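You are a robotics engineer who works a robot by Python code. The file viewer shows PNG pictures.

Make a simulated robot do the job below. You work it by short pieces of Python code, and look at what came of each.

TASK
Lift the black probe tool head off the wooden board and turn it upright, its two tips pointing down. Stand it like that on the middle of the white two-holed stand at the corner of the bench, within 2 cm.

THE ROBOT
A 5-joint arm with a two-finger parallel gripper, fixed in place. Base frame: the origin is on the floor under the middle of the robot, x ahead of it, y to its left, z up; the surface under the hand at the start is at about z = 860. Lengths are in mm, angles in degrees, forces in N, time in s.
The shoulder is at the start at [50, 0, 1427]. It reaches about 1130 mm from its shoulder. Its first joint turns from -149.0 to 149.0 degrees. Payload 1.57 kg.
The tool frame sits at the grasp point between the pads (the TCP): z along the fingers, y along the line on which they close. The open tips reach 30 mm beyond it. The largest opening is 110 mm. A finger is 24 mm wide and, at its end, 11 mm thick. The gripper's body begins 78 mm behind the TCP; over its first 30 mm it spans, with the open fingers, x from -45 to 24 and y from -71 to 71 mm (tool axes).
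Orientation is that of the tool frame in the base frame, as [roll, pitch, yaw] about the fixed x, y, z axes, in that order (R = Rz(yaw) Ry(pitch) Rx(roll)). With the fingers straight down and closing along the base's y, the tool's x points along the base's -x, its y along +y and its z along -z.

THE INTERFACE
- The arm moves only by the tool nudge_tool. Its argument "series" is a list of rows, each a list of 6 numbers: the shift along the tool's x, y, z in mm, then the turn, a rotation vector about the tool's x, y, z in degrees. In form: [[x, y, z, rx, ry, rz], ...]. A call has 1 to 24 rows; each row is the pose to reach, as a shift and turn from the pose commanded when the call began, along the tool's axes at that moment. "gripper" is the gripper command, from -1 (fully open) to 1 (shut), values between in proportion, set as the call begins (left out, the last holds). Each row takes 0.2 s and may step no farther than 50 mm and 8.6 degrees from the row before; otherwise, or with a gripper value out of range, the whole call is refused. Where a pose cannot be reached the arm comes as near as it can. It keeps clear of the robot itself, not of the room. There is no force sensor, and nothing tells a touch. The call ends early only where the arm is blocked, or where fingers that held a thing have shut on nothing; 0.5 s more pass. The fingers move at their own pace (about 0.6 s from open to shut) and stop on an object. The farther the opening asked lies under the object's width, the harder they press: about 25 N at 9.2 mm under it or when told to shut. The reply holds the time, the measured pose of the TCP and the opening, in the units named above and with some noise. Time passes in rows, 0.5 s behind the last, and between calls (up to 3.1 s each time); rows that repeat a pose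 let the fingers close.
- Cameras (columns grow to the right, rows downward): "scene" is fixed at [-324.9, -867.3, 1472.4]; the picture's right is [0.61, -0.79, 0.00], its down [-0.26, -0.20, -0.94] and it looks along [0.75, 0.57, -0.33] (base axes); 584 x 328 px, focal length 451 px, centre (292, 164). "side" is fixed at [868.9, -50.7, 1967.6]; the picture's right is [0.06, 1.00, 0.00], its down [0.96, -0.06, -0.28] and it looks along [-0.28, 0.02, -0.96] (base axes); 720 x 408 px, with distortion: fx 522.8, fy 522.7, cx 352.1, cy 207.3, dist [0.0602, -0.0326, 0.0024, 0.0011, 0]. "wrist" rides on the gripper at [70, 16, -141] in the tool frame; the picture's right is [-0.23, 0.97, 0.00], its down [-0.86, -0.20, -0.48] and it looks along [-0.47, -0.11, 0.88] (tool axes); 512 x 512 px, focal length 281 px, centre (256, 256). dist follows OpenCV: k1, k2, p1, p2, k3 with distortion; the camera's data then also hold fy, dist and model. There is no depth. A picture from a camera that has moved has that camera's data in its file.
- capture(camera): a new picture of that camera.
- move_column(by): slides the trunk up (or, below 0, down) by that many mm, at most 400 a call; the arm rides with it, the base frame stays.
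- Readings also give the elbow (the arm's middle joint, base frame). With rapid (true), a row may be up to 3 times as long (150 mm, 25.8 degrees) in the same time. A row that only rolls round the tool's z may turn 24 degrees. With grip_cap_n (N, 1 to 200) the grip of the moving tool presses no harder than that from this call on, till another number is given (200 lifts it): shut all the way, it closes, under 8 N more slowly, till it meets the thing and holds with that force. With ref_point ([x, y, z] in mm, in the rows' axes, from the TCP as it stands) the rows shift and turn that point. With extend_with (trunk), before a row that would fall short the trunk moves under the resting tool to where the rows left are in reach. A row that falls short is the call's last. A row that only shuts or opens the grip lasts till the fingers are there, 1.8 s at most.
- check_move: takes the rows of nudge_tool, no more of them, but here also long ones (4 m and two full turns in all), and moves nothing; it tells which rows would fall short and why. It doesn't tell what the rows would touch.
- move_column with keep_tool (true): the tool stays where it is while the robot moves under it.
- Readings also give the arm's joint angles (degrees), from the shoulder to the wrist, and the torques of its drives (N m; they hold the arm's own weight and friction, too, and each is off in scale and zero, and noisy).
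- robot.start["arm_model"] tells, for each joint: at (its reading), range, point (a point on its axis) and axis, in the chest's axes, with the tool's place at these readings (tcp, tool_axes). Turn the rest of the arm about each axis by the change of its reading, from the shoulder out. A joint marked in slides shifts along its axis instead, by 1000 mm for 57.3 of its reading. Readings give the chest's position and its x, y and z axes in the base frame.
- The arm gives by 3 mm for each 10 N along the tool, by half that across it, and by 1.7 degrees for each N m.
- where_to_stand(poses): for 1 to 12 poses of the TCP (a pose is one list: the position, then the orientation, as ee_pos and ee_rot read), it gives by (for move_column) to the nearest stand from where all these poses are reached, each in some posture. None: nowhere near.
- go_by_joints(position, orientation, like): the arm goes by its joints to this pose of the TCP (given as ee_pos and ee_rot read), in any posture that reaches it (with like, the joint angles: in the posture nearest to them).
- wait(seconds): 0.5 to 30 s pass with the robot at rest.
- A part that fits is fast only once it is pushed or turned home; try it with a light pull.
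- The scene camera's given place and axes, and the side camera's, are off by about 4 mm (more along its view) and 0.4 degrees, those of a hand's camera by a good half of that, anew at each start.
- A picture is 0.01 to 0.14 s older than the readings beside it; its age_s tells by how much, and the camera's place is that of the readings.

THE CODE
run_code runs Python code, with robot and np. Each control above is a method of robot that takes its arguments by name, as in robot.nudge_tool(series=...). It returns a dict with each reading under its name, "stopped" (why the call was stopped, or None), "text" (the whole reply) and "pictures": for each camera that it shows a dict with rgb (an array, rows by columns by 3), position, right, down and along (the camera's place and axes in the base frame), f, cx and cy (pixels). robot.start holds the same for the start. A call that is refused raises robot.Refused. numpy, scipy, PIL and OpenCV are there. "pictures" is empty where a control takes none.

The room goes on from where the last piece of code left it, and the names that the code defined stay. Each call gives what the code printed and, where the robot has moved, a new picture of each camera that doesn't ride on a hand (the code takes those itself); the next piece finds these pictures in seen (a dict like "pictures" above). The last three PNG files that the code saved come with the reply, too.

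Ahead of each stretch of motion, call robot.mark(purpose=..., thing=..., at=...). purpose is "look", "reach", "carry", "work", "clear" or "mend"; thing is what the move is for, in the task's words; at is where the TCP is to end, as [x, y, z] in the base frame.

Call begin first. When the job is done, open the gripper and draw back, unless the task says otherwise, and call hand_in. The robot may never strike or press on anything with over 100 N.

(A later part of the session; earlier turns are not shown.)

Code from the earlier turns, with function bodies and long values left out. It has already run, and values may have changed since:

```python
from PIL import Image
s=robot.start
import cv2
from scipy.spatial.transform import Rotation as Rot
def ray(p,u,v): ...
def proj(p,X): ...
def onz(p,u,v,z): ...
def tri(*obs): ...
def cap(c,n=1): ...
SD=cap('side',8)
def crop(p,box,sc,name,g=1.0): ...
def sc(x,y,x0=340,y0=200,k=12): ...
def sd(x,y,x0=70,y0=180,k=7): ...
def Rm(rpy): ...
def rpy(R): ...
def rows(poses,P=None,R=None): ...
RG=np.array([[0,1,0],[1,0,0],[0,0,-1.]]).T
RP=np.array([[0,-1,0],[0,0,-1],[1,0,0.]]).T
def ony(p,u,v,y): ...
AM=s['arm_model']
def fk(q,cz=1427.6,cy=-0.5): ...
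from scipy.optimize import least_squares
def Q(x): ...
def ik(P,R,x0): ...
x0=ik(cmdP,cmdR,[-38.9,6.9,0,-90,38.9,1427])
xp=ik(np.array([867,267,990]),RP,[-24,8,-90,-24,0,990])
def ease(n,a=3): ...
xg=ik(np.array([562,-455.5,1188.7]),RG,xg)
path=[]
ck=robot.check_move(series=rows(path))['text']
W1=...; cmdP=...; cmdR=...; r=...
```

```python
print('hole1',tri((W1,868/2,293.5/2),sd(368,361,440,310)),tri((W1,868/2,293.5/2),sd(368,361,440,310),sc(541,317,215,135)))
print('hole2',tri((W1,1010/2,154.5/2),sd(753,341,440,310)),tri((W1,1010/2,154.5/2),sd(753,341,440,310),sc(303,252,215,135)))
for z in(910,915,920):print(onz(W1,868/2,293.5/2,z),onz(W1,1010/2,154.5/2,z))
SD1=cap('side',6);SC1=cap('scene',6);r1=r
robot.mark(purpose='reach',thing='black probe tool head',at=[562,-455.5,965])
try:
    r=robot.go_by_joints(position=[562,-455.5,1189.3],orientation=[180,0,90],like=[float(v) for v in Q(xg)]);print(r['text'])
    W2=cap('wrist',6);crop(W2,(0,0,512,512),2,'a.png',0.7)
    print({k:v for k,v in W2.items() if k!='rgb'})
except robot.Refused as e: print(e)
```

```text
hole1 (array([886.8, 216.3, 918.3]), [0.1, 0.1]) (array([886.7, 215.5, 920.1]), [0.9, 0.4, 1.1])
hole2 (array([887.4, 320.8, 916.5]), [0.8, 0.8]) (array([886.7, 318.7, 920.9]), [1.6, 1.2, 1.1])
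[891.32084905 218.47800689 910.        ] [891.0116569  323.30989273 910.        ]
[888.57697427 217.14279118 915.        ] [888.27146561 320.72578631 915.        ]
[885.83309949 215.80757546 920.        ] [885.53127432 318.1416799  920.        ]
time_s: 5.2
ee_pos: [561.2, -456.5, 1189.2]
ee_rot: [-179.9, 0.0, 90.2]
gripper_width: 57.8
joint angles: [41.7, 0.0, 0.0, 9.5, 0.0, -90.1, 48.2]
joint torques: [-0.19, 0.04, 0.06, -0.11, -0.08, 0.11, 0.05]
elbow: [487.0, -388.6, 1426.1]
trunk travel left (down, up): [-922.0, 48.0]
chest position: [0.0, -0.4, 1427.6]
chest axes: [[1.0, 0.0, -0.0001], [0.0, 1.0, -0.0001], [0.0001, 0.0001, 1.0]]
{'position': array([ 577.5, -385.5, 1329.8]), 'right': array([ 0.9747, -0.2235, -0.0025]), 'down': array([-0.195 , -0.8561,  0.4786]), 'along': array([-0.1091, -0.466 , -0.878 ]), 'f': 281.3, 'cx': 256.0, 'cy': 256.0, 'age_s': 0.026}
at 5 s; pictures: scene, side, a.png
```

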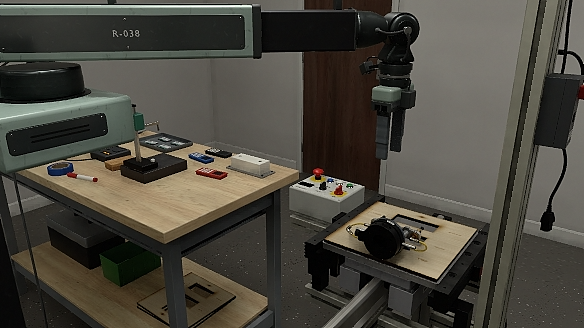

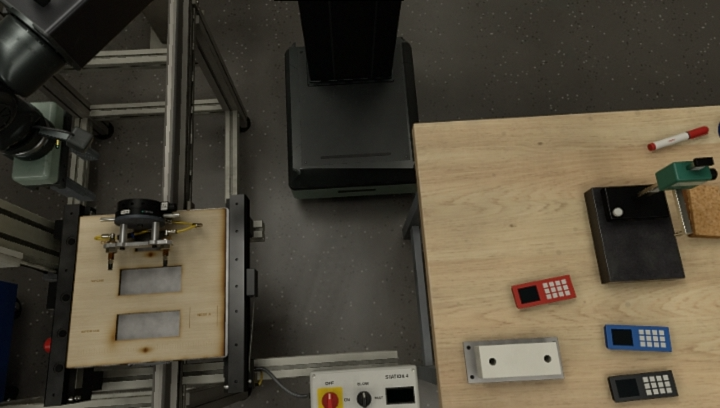

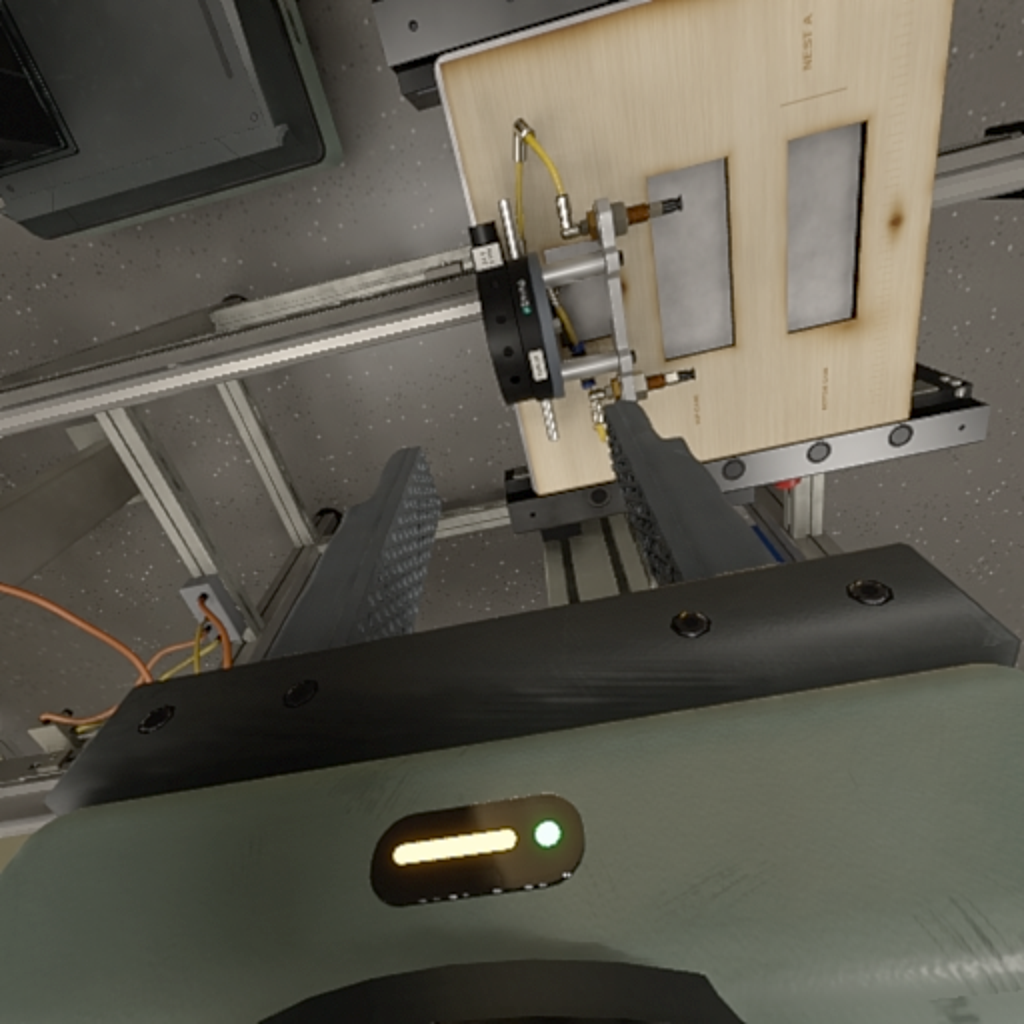

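```python
SC2=cap('scene',6);SD2=cap('side',6);r2=r
def ortho(p,z,xr,yr,k,name,g=0.7,grid=10):
    # top view: picture right=+x, up=+y
    xs=np.arange(xr[0],xr[1],1/k);ys=np.arange(yr[1],yr[0],-1/k)
    X,Y=np.meshgrid(xs,ys);uv=proj(p,np.c_[X.ravel(),Y.ravel(),np.full(X.size,z)])-0.5
    a=(255*(p['rgb']/255.)**g).astype(np.uint8)
    im=cv2.remap(a,uv[:,0].reshape(X.shape).astype('f'),uv[:,1].reshape(X.shape).astype('f'),cv2.INTER_CUBIC)
    ov=im.copy()
    for x in range(int(np.ceil(xr[0]/grid)*grid),xr[1],grid):
        c=int((x-xr[0])*k);cv2.line(ov,(c,0),(c,im.shape[0]),(0,255,255),1)
    for y in range(int(np.ceil(yr[0]/grid)*grid),yr[1],grid):
        c=int((yr[1]-y)*k);cv2.line(ov,(0,c),(im.shape[1],c),(0,255,255),1)
    im=cv2.addWeighted(im,.75,ov,.25,0)
    for x in range(int(np.ceil(xr[0]/grid)*grid),xr[1],grid):cv2.putText(im,str(x),(int((x-xr[0])*k)+2,12),0,.4,(255,0,0),1)
    for y in range(int(np.ceil(yr[0]/grid)*grid),yr[1],grid):cv2.putText(im,str(y),(0,int((yr[1]-y)*k)-2),0,.4,(255,0,0),1)
    Image.fromarray(im).save(name)
ortho(W2,950,(520,690),(-545,-365),6,'a.png')
crop(W2,(220,50,360,230),7,'b.png',0.7)
crop(SC2,(355,50,430,170),9,'c.png',0.6)
```

```text
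at 5 s; pictures: a.png, b.png, c.png
```

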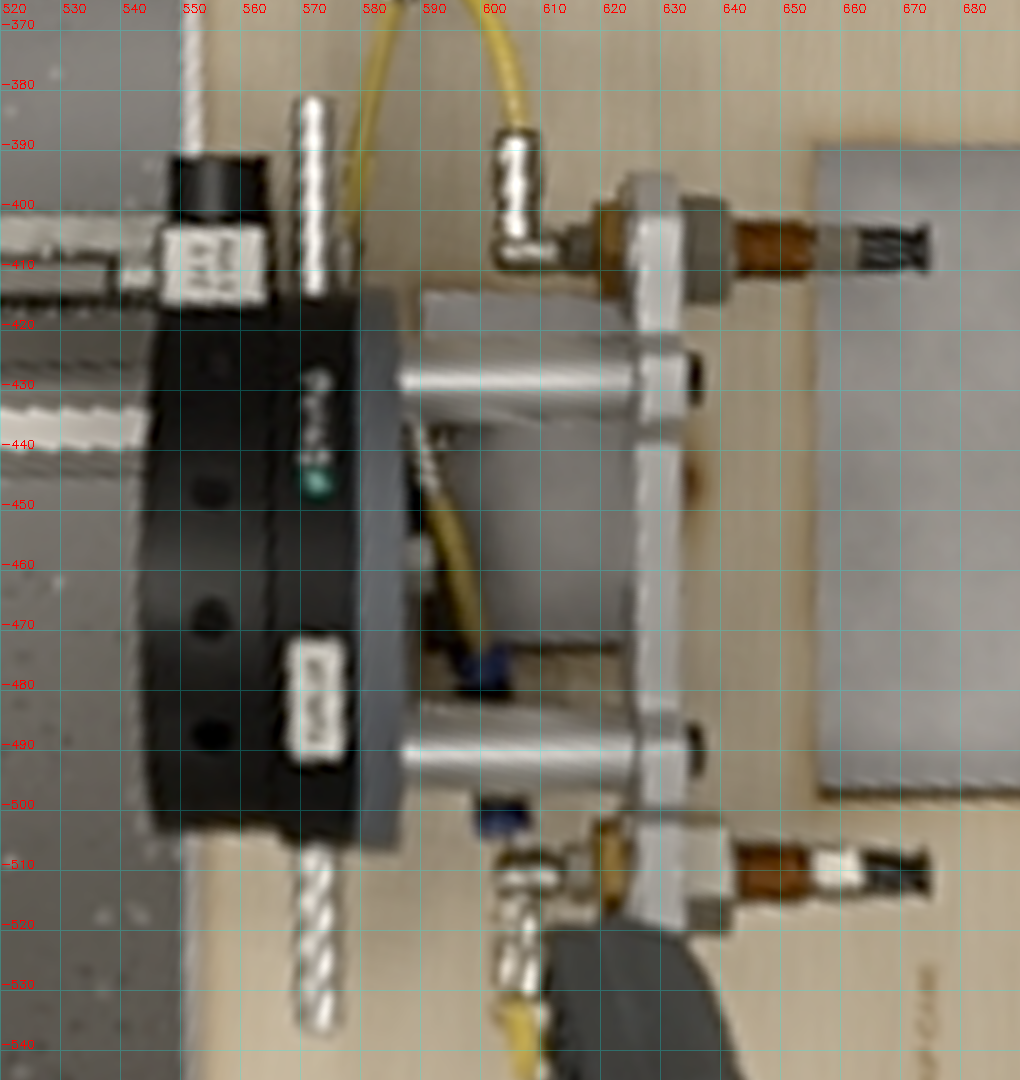

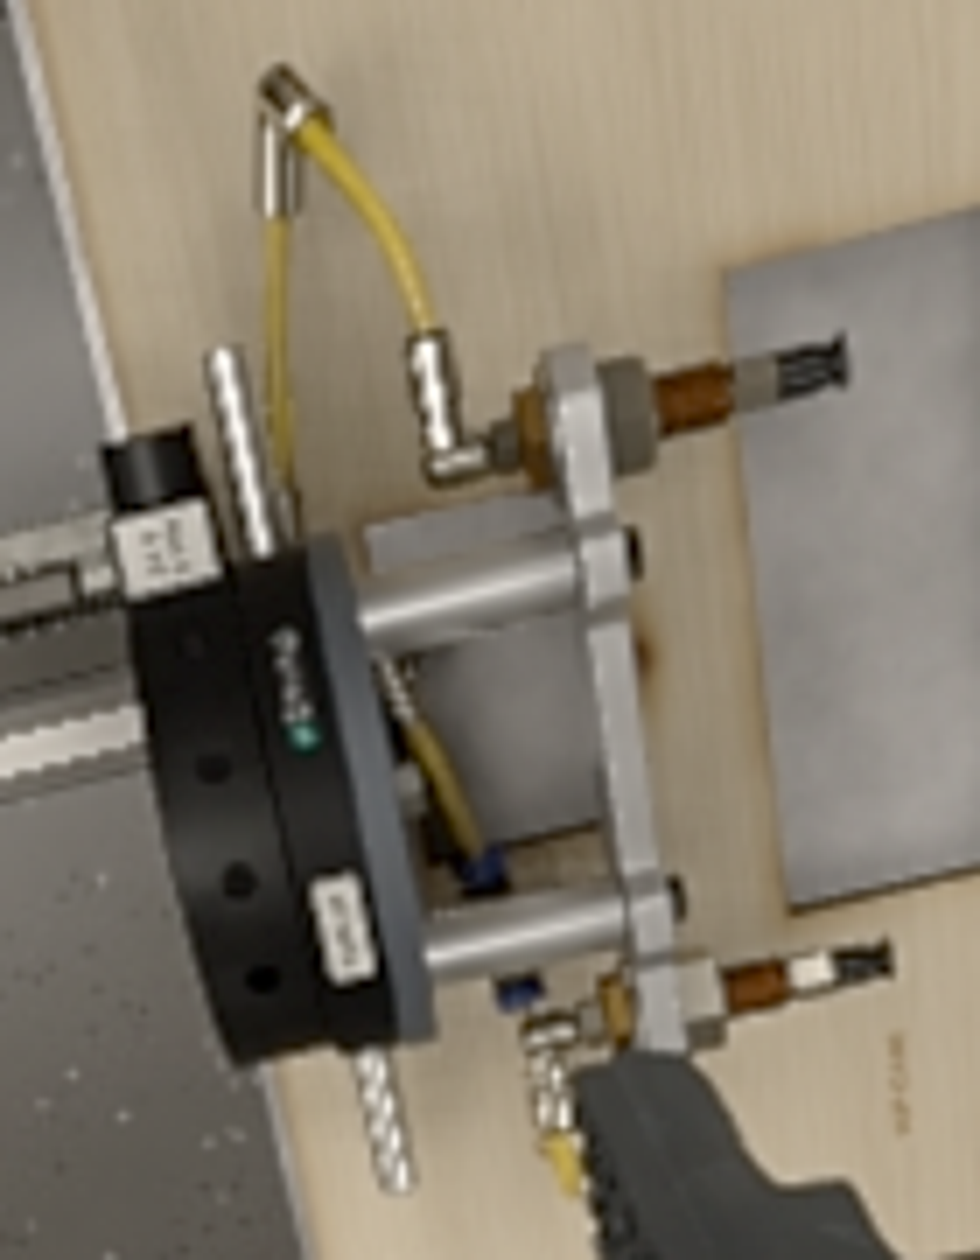

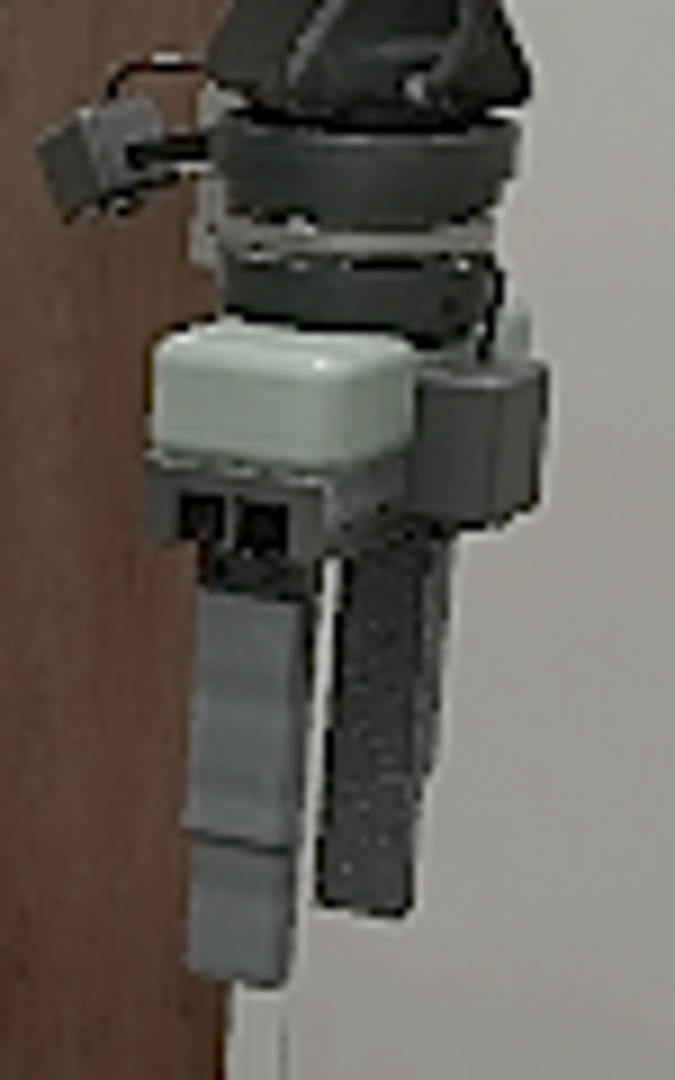

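```python
robot.mark(purpose='reach',thing='black probe tool head',at=[565,-458,972])
r=robot.move_column(by=-145);print(r['text']);r3=r
W3=cap('wrist',8);SC3=cap('scene',6);SD3=cap('side',6)
print({k:v for k,v in W3.items() if k!='rgb'})
ortho(W3,950,(520,690),(-545,-365),6,'a.png')
crop(W3,(150,90,420,330),4,'b.png',0.7)
```

```text
time_s: 7.2
ee_pos: [563.1, -455.6, 1042.7]
ee_rot: [-179.9, 0.0, 90.2]
gripper_width: 57.8
joint angles: [41.6, 0.0, 0.0, 9.5, -0.1, -90.1, 48.2]
joint torques: [-0.05, 0.03, 0.05, 0.19, -0.02, -0.03, 0.01]
elbow: [486.3, -388.7, 1281.1]
trunk travel left (down, up): [-777.0, 193.0]
chest position: [-0.3, -0.2, 1280.2]
chest axes: [[1.0, 0.0, -0.0001], [0.0, 1.0, 0.0001], [0.0001, -0.0001, 1.0]]
{'position': array([ 579.2, -386. , 1183. ]), 'right': array([ 0.9743, -0.2251, -0.0021]), 'down': array([-0.1966, -0.8555,  0.479 ]), 'along': array([-0.1096, -0.4663, -0.8779]), 'f': 281.3, 'cx': 256.0, 'cy': 256.0, 'age_s': 0.039}
at 7 s; pictures: scene, side, a.png, b.png
```

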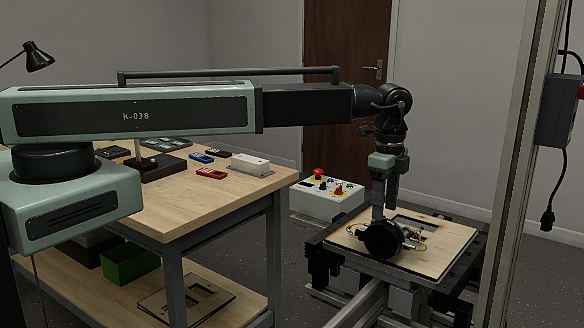

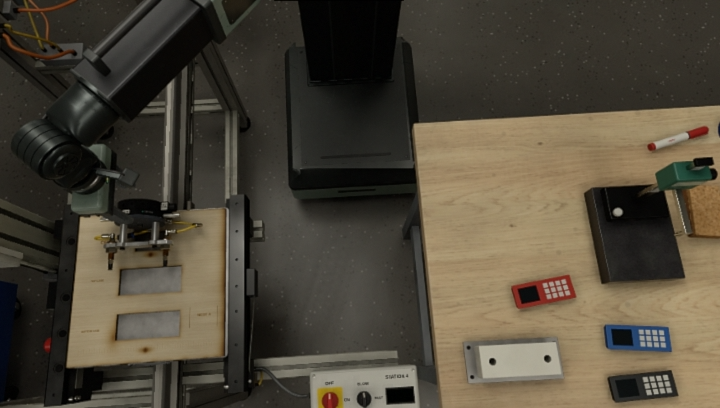

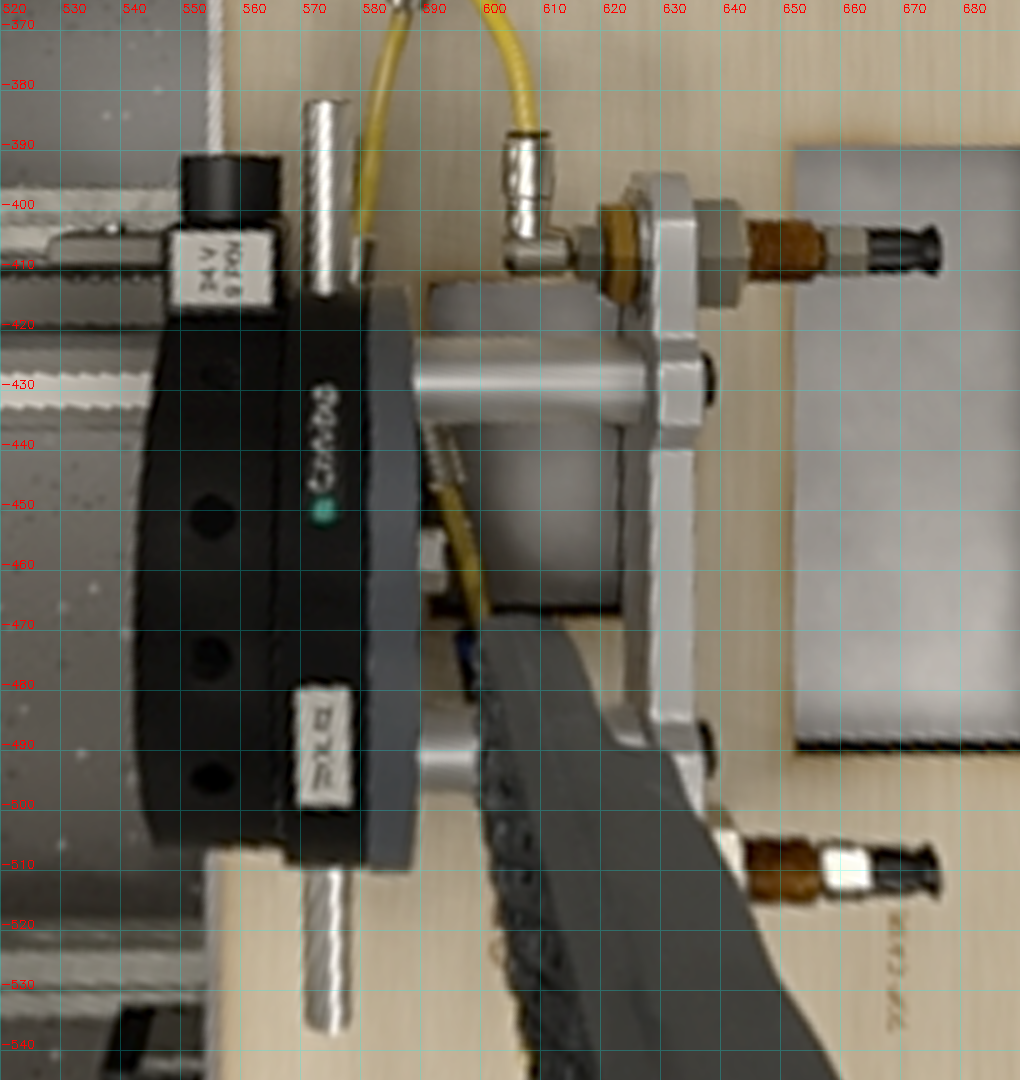

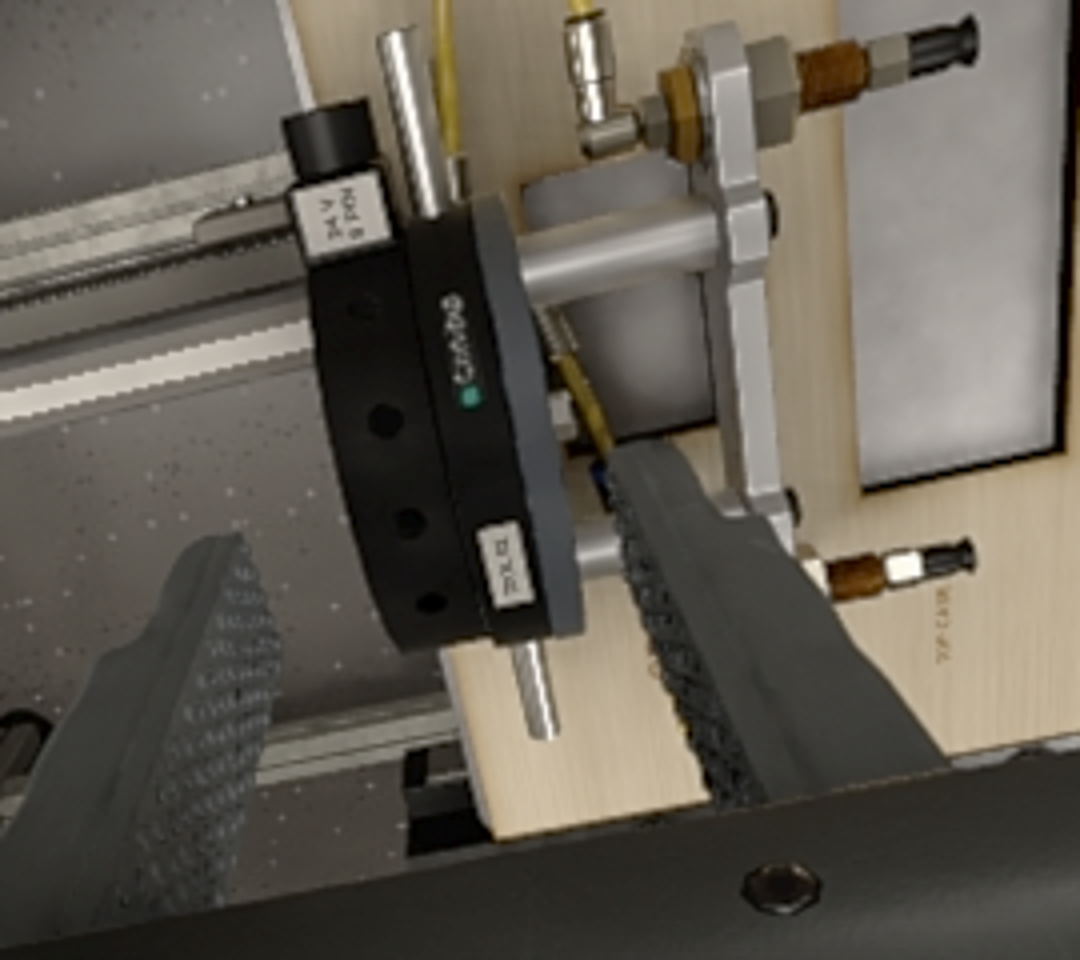

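```python
def w3(x,y): return (W3,150+x/4,90+y/4)
W2c=dict(W2);W2c['position']=W3['position']+[0,0,145.5]
for k in('right','down','along'):W2c[k]=W3[k]
def w2(x,y): return (W2c,220+x/7,50+y/7)
P3=np.array(r3['ee_pos']);R3=Rm(r3['ee_rot'])
print('cam in tool',R3.T@(W3['position']-P3), Rm(r2['ee_rot']).T@(W2['position']-r2['ee_pos']),Rm(r1['ee_rot']).T@(W1['position']-r1['ee_pos']))
for t in[(12,28.9,30),(12,-28.9,30),(-12,-28.9,30),(12,39.9,30),(12,-39.9,30)]:
    print(t,(proj(W3,P3+R3@t)-[150,90])*4)
for n,a,b in[('tipR',(976,38),(846,358)),('tipL',(974,556),(891,958)),('pinR',(396,32),(223,350)),('pinL',(545,738),(396,1190)),('nut',(561,416),(412,786)),('dot',(470,397),(305,738)),('h1',(385,421),(213,768)),('h2',(409,522),(239,880)),('h3',(431,602),(263,978)),('label',(505,565),(345,928)),('cut',(863,492),(791,912)),('cut2',(524,185),(365,527))]:
    print(n,tri(w3(*a),w2(*b)))
print(tri(w3(976,38),(SD,88+77.2,192+74),sc(527,198)),tri(w3(974,556),(SD,88+22.2,192+77.5),sc(992,338)))
print(tri(w3(470,397),(SD,88+54.5,192+19.3)))
crop(W3,(180,180,340,260),8,'a.png',0.6)
crop(SC3,(355,140,430,270),8,'b.png',0.6)
print([(proj(SC3,P3+R3@t)[0]-[355,140])*8 for t in[(12,-39.9,30),(-12,-39.9,30),(-12,-28.9,30),(12,28.9,30),(-12,28.9,30)]])
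print([(proj(SC2,np.array([562,-456,1189.3])+R3@t)[0]-[355,50])*9 for t in[(12,-39.9,30),(-12,-39.9,30),(-12,-28.9,30),(12,28.9,30),(-12,28.9,30)]])
```

```text
cam in tool [  69.54337649   16.09795679 -140.32830995] [  70.94266983   16.30231857 -140.62866709] [  70.39147359   15.70699708 -141.94657688]
(12, 28.9, 30) [[589.14234001 439.53220464]]
(12, -28.9, 30) [[234.16636189 519.27325524]]
(-12, -28.9, 30) [[277.25012977 647.60179057]]
(12, 39.9, 30) [[659.63245168 423.6974555 ]]
(12, -39.9, 30) [[169.40378686 533.8213827 ]]
tipR (array([ 676. , -406.7,  950.9]), [0.2, 0.2])
tipL (array([ 676.5, -511.1,  949.1]), [0.3, 0.3])
pinR (array([ 574.4, -382.1,  953.6]), [0.1, 0.1])
pinL (array([ 574.1, -536.3,  950.2]), [0.2, 0.2])
nut (array([ 592. , -459.8,  945.1]), [0.1, 0.1])
dot (array([ 574.7, -440.6,  984.4]), [0.2, 0.2])
h1 (array([ 558.6, -442.3,  981.5]), [0.1, 0.1])
h2 (array([ 558.9, -460.2,  987.2]), [0.1, 0.1])
h3 (array([ 559. , -478.3,  984.7]), [0.1, 0.1])
label (array([ 574.8, -471.8,  989.2]), [0.3, 0.3])
cut (array([ 669.4, -513.4,  896.8]), [0.2, 0.2])
cut2 (array([ 593.7, -416.4,  916.1]), [0.5, 0.5])
(array([ 672.2, -404.7,  954.7]), [2.4, 4.0, 1.9]) (array([ 672.4, -509.1,  953.3]), [2.5, 4.2, 3.4])
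(array([ 574.2, -430.9, 1010.8]), [2.5, 2.5])
[array([124.80219155, 643.40665764]), array([201.047903  , 666.41193429]), array([218.78871171, 652.54188724]), array([233.54226259, 562.34526662]), array([307.49047248, 583.19343674])]
[array([174.37825884, 988.16661519]), array([ 264.99407005, 1007.61547865]), array([285.62832754, 995.9103074 ]), array([300.8274766, 919.9876543]), array([388.54359118, 937.52968546])]
at 7 s; pictures: a.png, b.png
```

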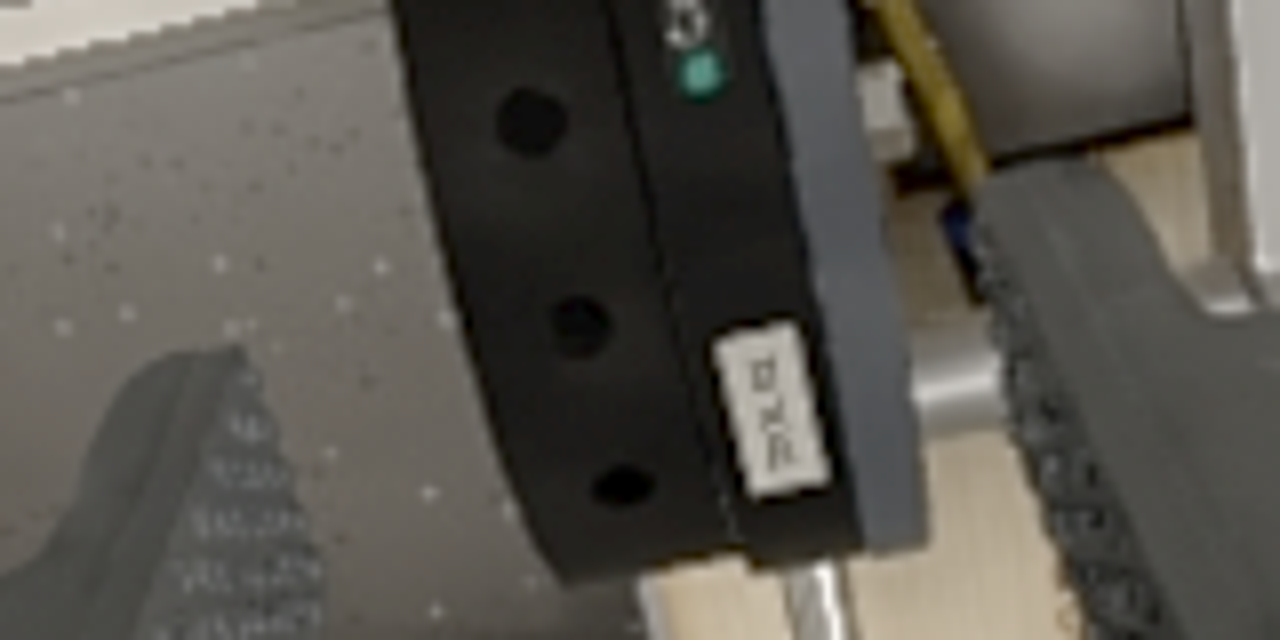

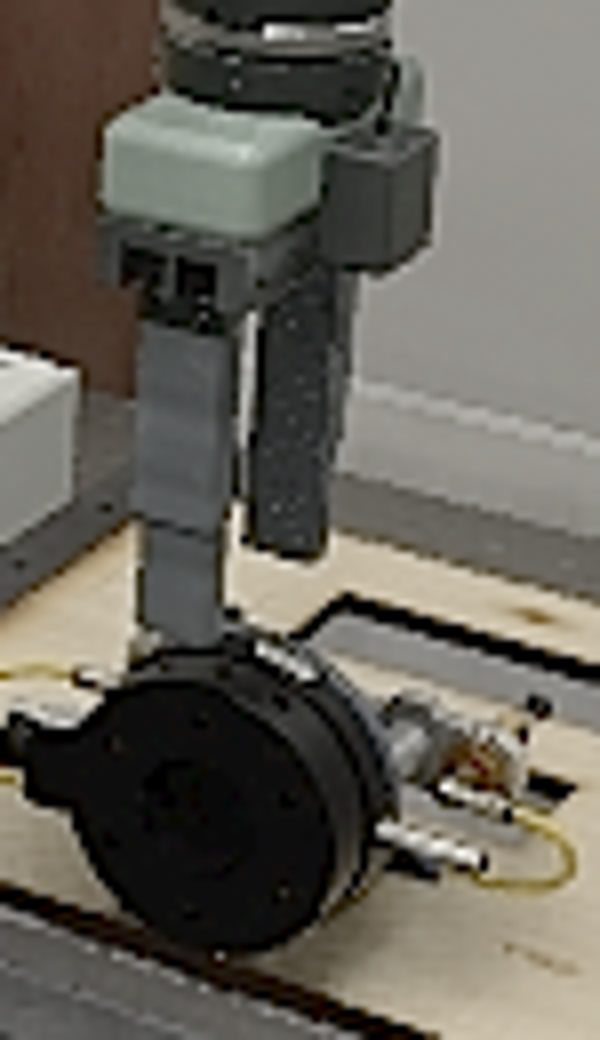

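```python
robot.mark(purpose='reach',thing='black probe tool head',at=[566.5,-456.4,984])
r=robot.nudge_tool(series=[[-0.4,4.2,0,0,0,0]]);print(r['text'])
r=robot.move_column(by=-59);print(r['text']);r4=r
W4=cap('wrist',8);SC4=cap('scene',6)
crop(W4,(130,80,480,340),4,'a.png',0.7)
crop(SC4,(340,160,440,270),9,'b.png',0.6)
```

```text
time_s: 7.6
ee_pos: [566.3, -456.5, 1043.8]
ee_rot: [-179.8, 0.0, 90.2]
gripper_width: 57.8
joint angles: [41.4, 0.0, 0.0, 9.7, -0.1, -90.1, 48.5]
joint torques: [-0.46, 0.02, 0.06, -0.13, -0.01, -0.04, 0.06]
elbow: [490.7, -389.6, 1281.6]
joints allow a turn about the tool's z of: [120.0, -220.0]
trunk travel left (down, up): [-777.0, 193.0]
chest position: [-0.0, -0.8, 1281.1]
chest axes: [[1.0, 0.0, -0.0002], [0.0, 1.0, 0.0001], [0.0002, -0.0001, 1.0]]
time_s: 8.8
ee_pos: [566.6, -456.3, 985.0]
ee_rot: [-179.9, 0.0, 90.2]
gripper_width: 57.8
joint angles: [41.4, 0.0, 0.0, 9.7, -0.1, -90.1, 48.5]
joint torques: [0.16, 0.02, 0.07, -0.14, 0.01, 0.0, 0.01]
elbow: [490.7, -386.8, 1222.2]
trunk travel left (down, up): [-718.0, 252.0]
chest position: [-0.4, 0.3, 1222.9]
chest axes: [[1.0, 0.0, 0.0], [0.0, 1.0, 0.0], [0.0, 0.0, 1.0]]
at 9 s; pictures: scene, side, a.png, b.png
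```

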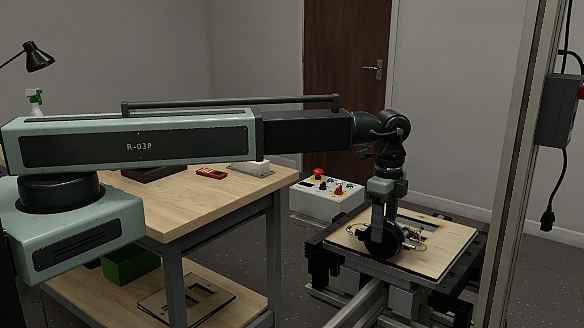

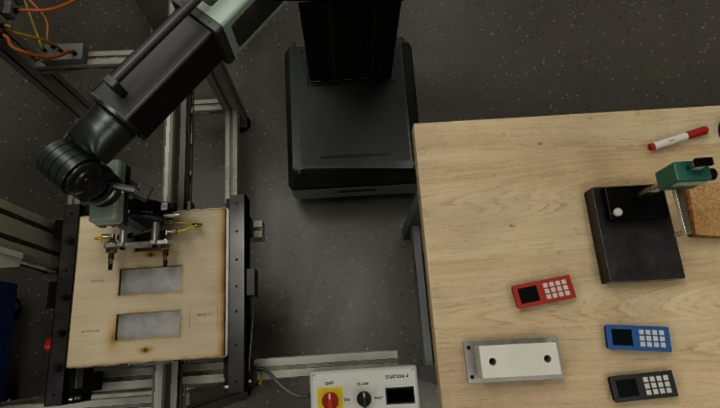

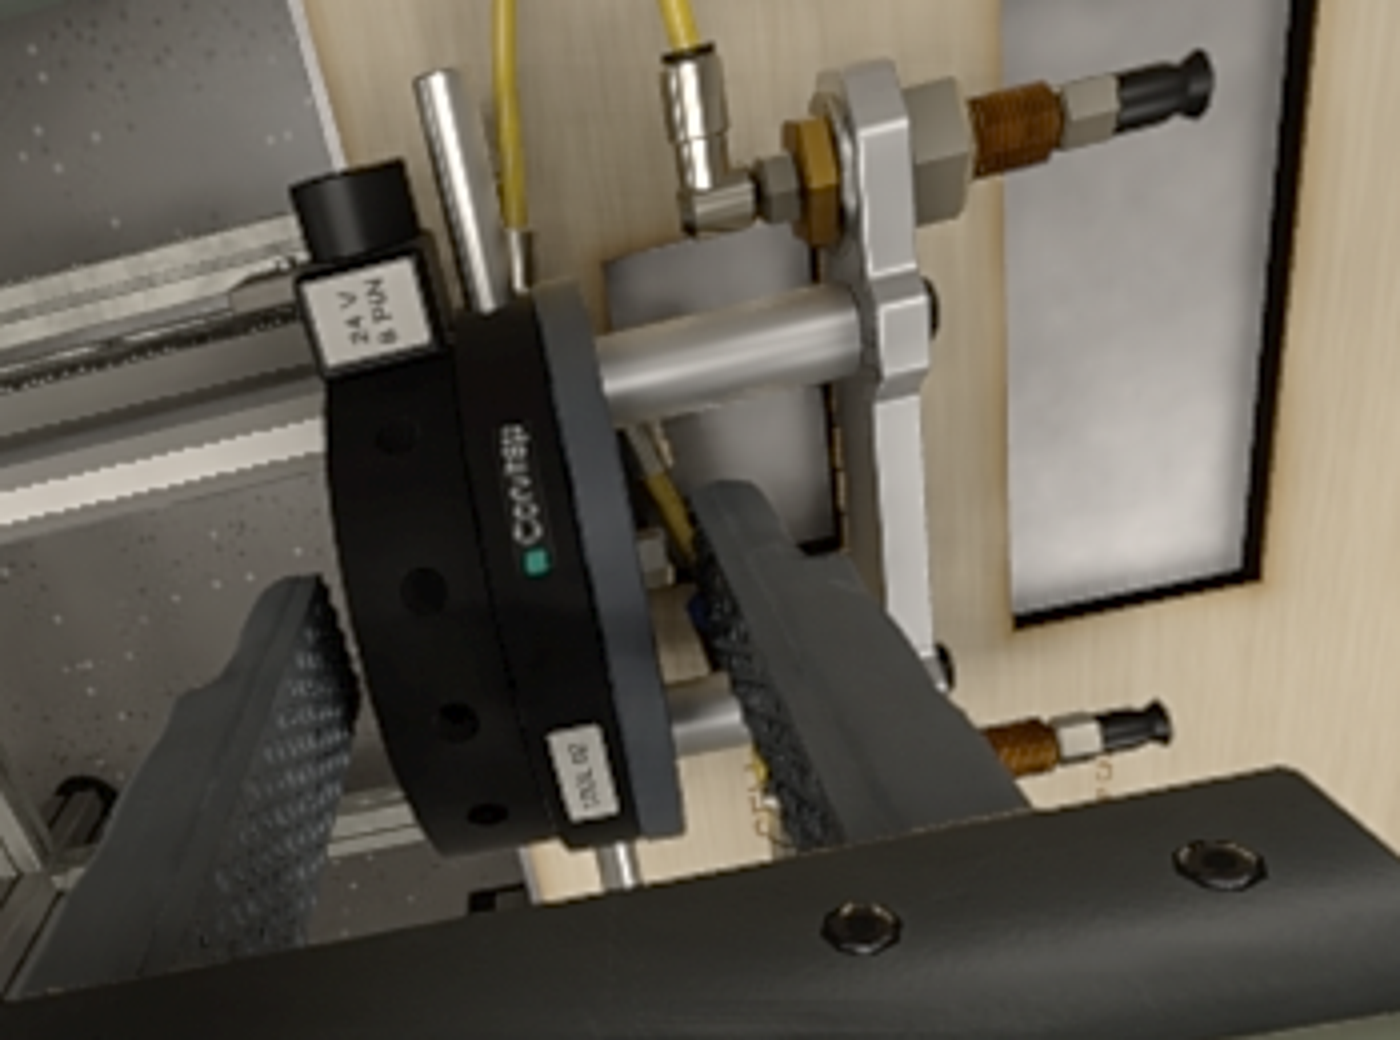

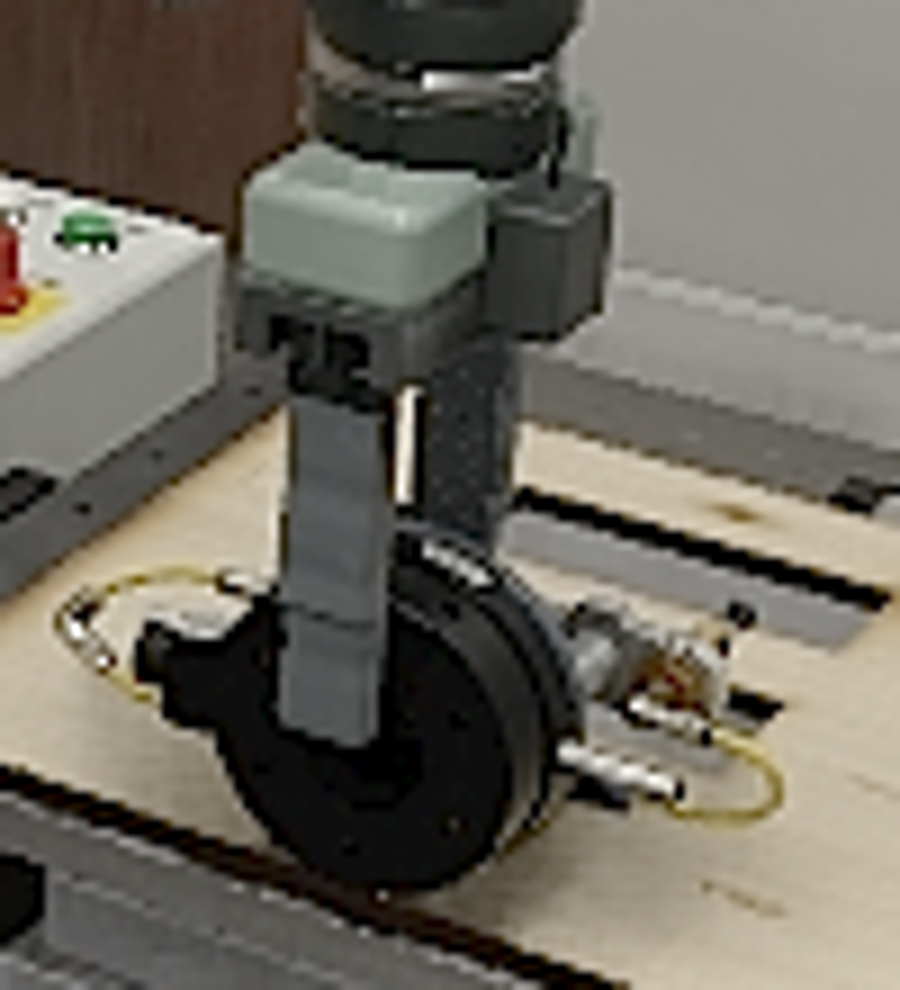

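```python
robot.mark(purpose='reach',thing='black probe tool head',at=[566.5,-456.4,985])
r=robot.nudge_tool(series=[[0,0,0,0,0,0]],gripper=1);print(r['text']);r5=r
W5=cap('wrist',8)
crop(W5,(130,80,480,340),4,'a.png',0.7)
if 34<r['gripper_width']<44:
    robot.mark(purpose='carry',thing='black probe tool head',at=[848,268,989])
    r=robot.move_column(by=70);print(r['text']);r6=r
    W6=cap('wrist',8);SC6=cap('scene',6);SD6=cap('side',6)
    crop(W6,(130,80,480,340),4,'b.png',0.7)
    crop(SC6,(340,150,440,260),9,'c.png',0.6)
```

```text
time_s: 10.1
ee_pos: [566.6, -456.3, 985.1]
ee_rot: [-179.9, 0.0, 90.2]
gripper_width: 40.2
joint angles: [41.4, 0.0, 0.0, 9.7, -0.1, -90.1, 48.5]
joint torques: [-0.11, 0.01, 0.06, -0.11, 0.06, 0.08, -0.01]
elbow: [490.7, -386.8, 1222.2]
joints allow a turn about the tool's z of: [120.0, -220.0]
trunk travel left (down, up): [-718.0, 252.0]
chest position: [-0.4, 0.3, 1223.0]
chest axes: [[1.0, 0.0, 0.0], [0.0, 1.0, 0.0], [0.0, 0.0, 1.0]]
time_s: 11.4
ee_pos: [567.4, -456.0, 1056.8]
ee_rot: [180.0, 0.1, 90.2]
gripper_width: 40.2
joint angles: [41.4, 0.0, 0.0, 9.6, -0.1, -89.8, 48.5]
joint torques: [-0.41, 0.03, 0.06, -0.01, 0.05, -0.02, 0.04]
elbow: [489.1, -390.9, 1294.6]
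trunk travel left (down, up): [-788.0, 182.0]
chest position: [0.4, -0.5, 1295.9]
chest axes: [[1.0, 0.0, -0.0007], [0.0, 1.0, 0.0004], [0.0007, -0.0004, 1.0]]
at 11 s; pictures: scene, side, a.png, b.png, c.png
```

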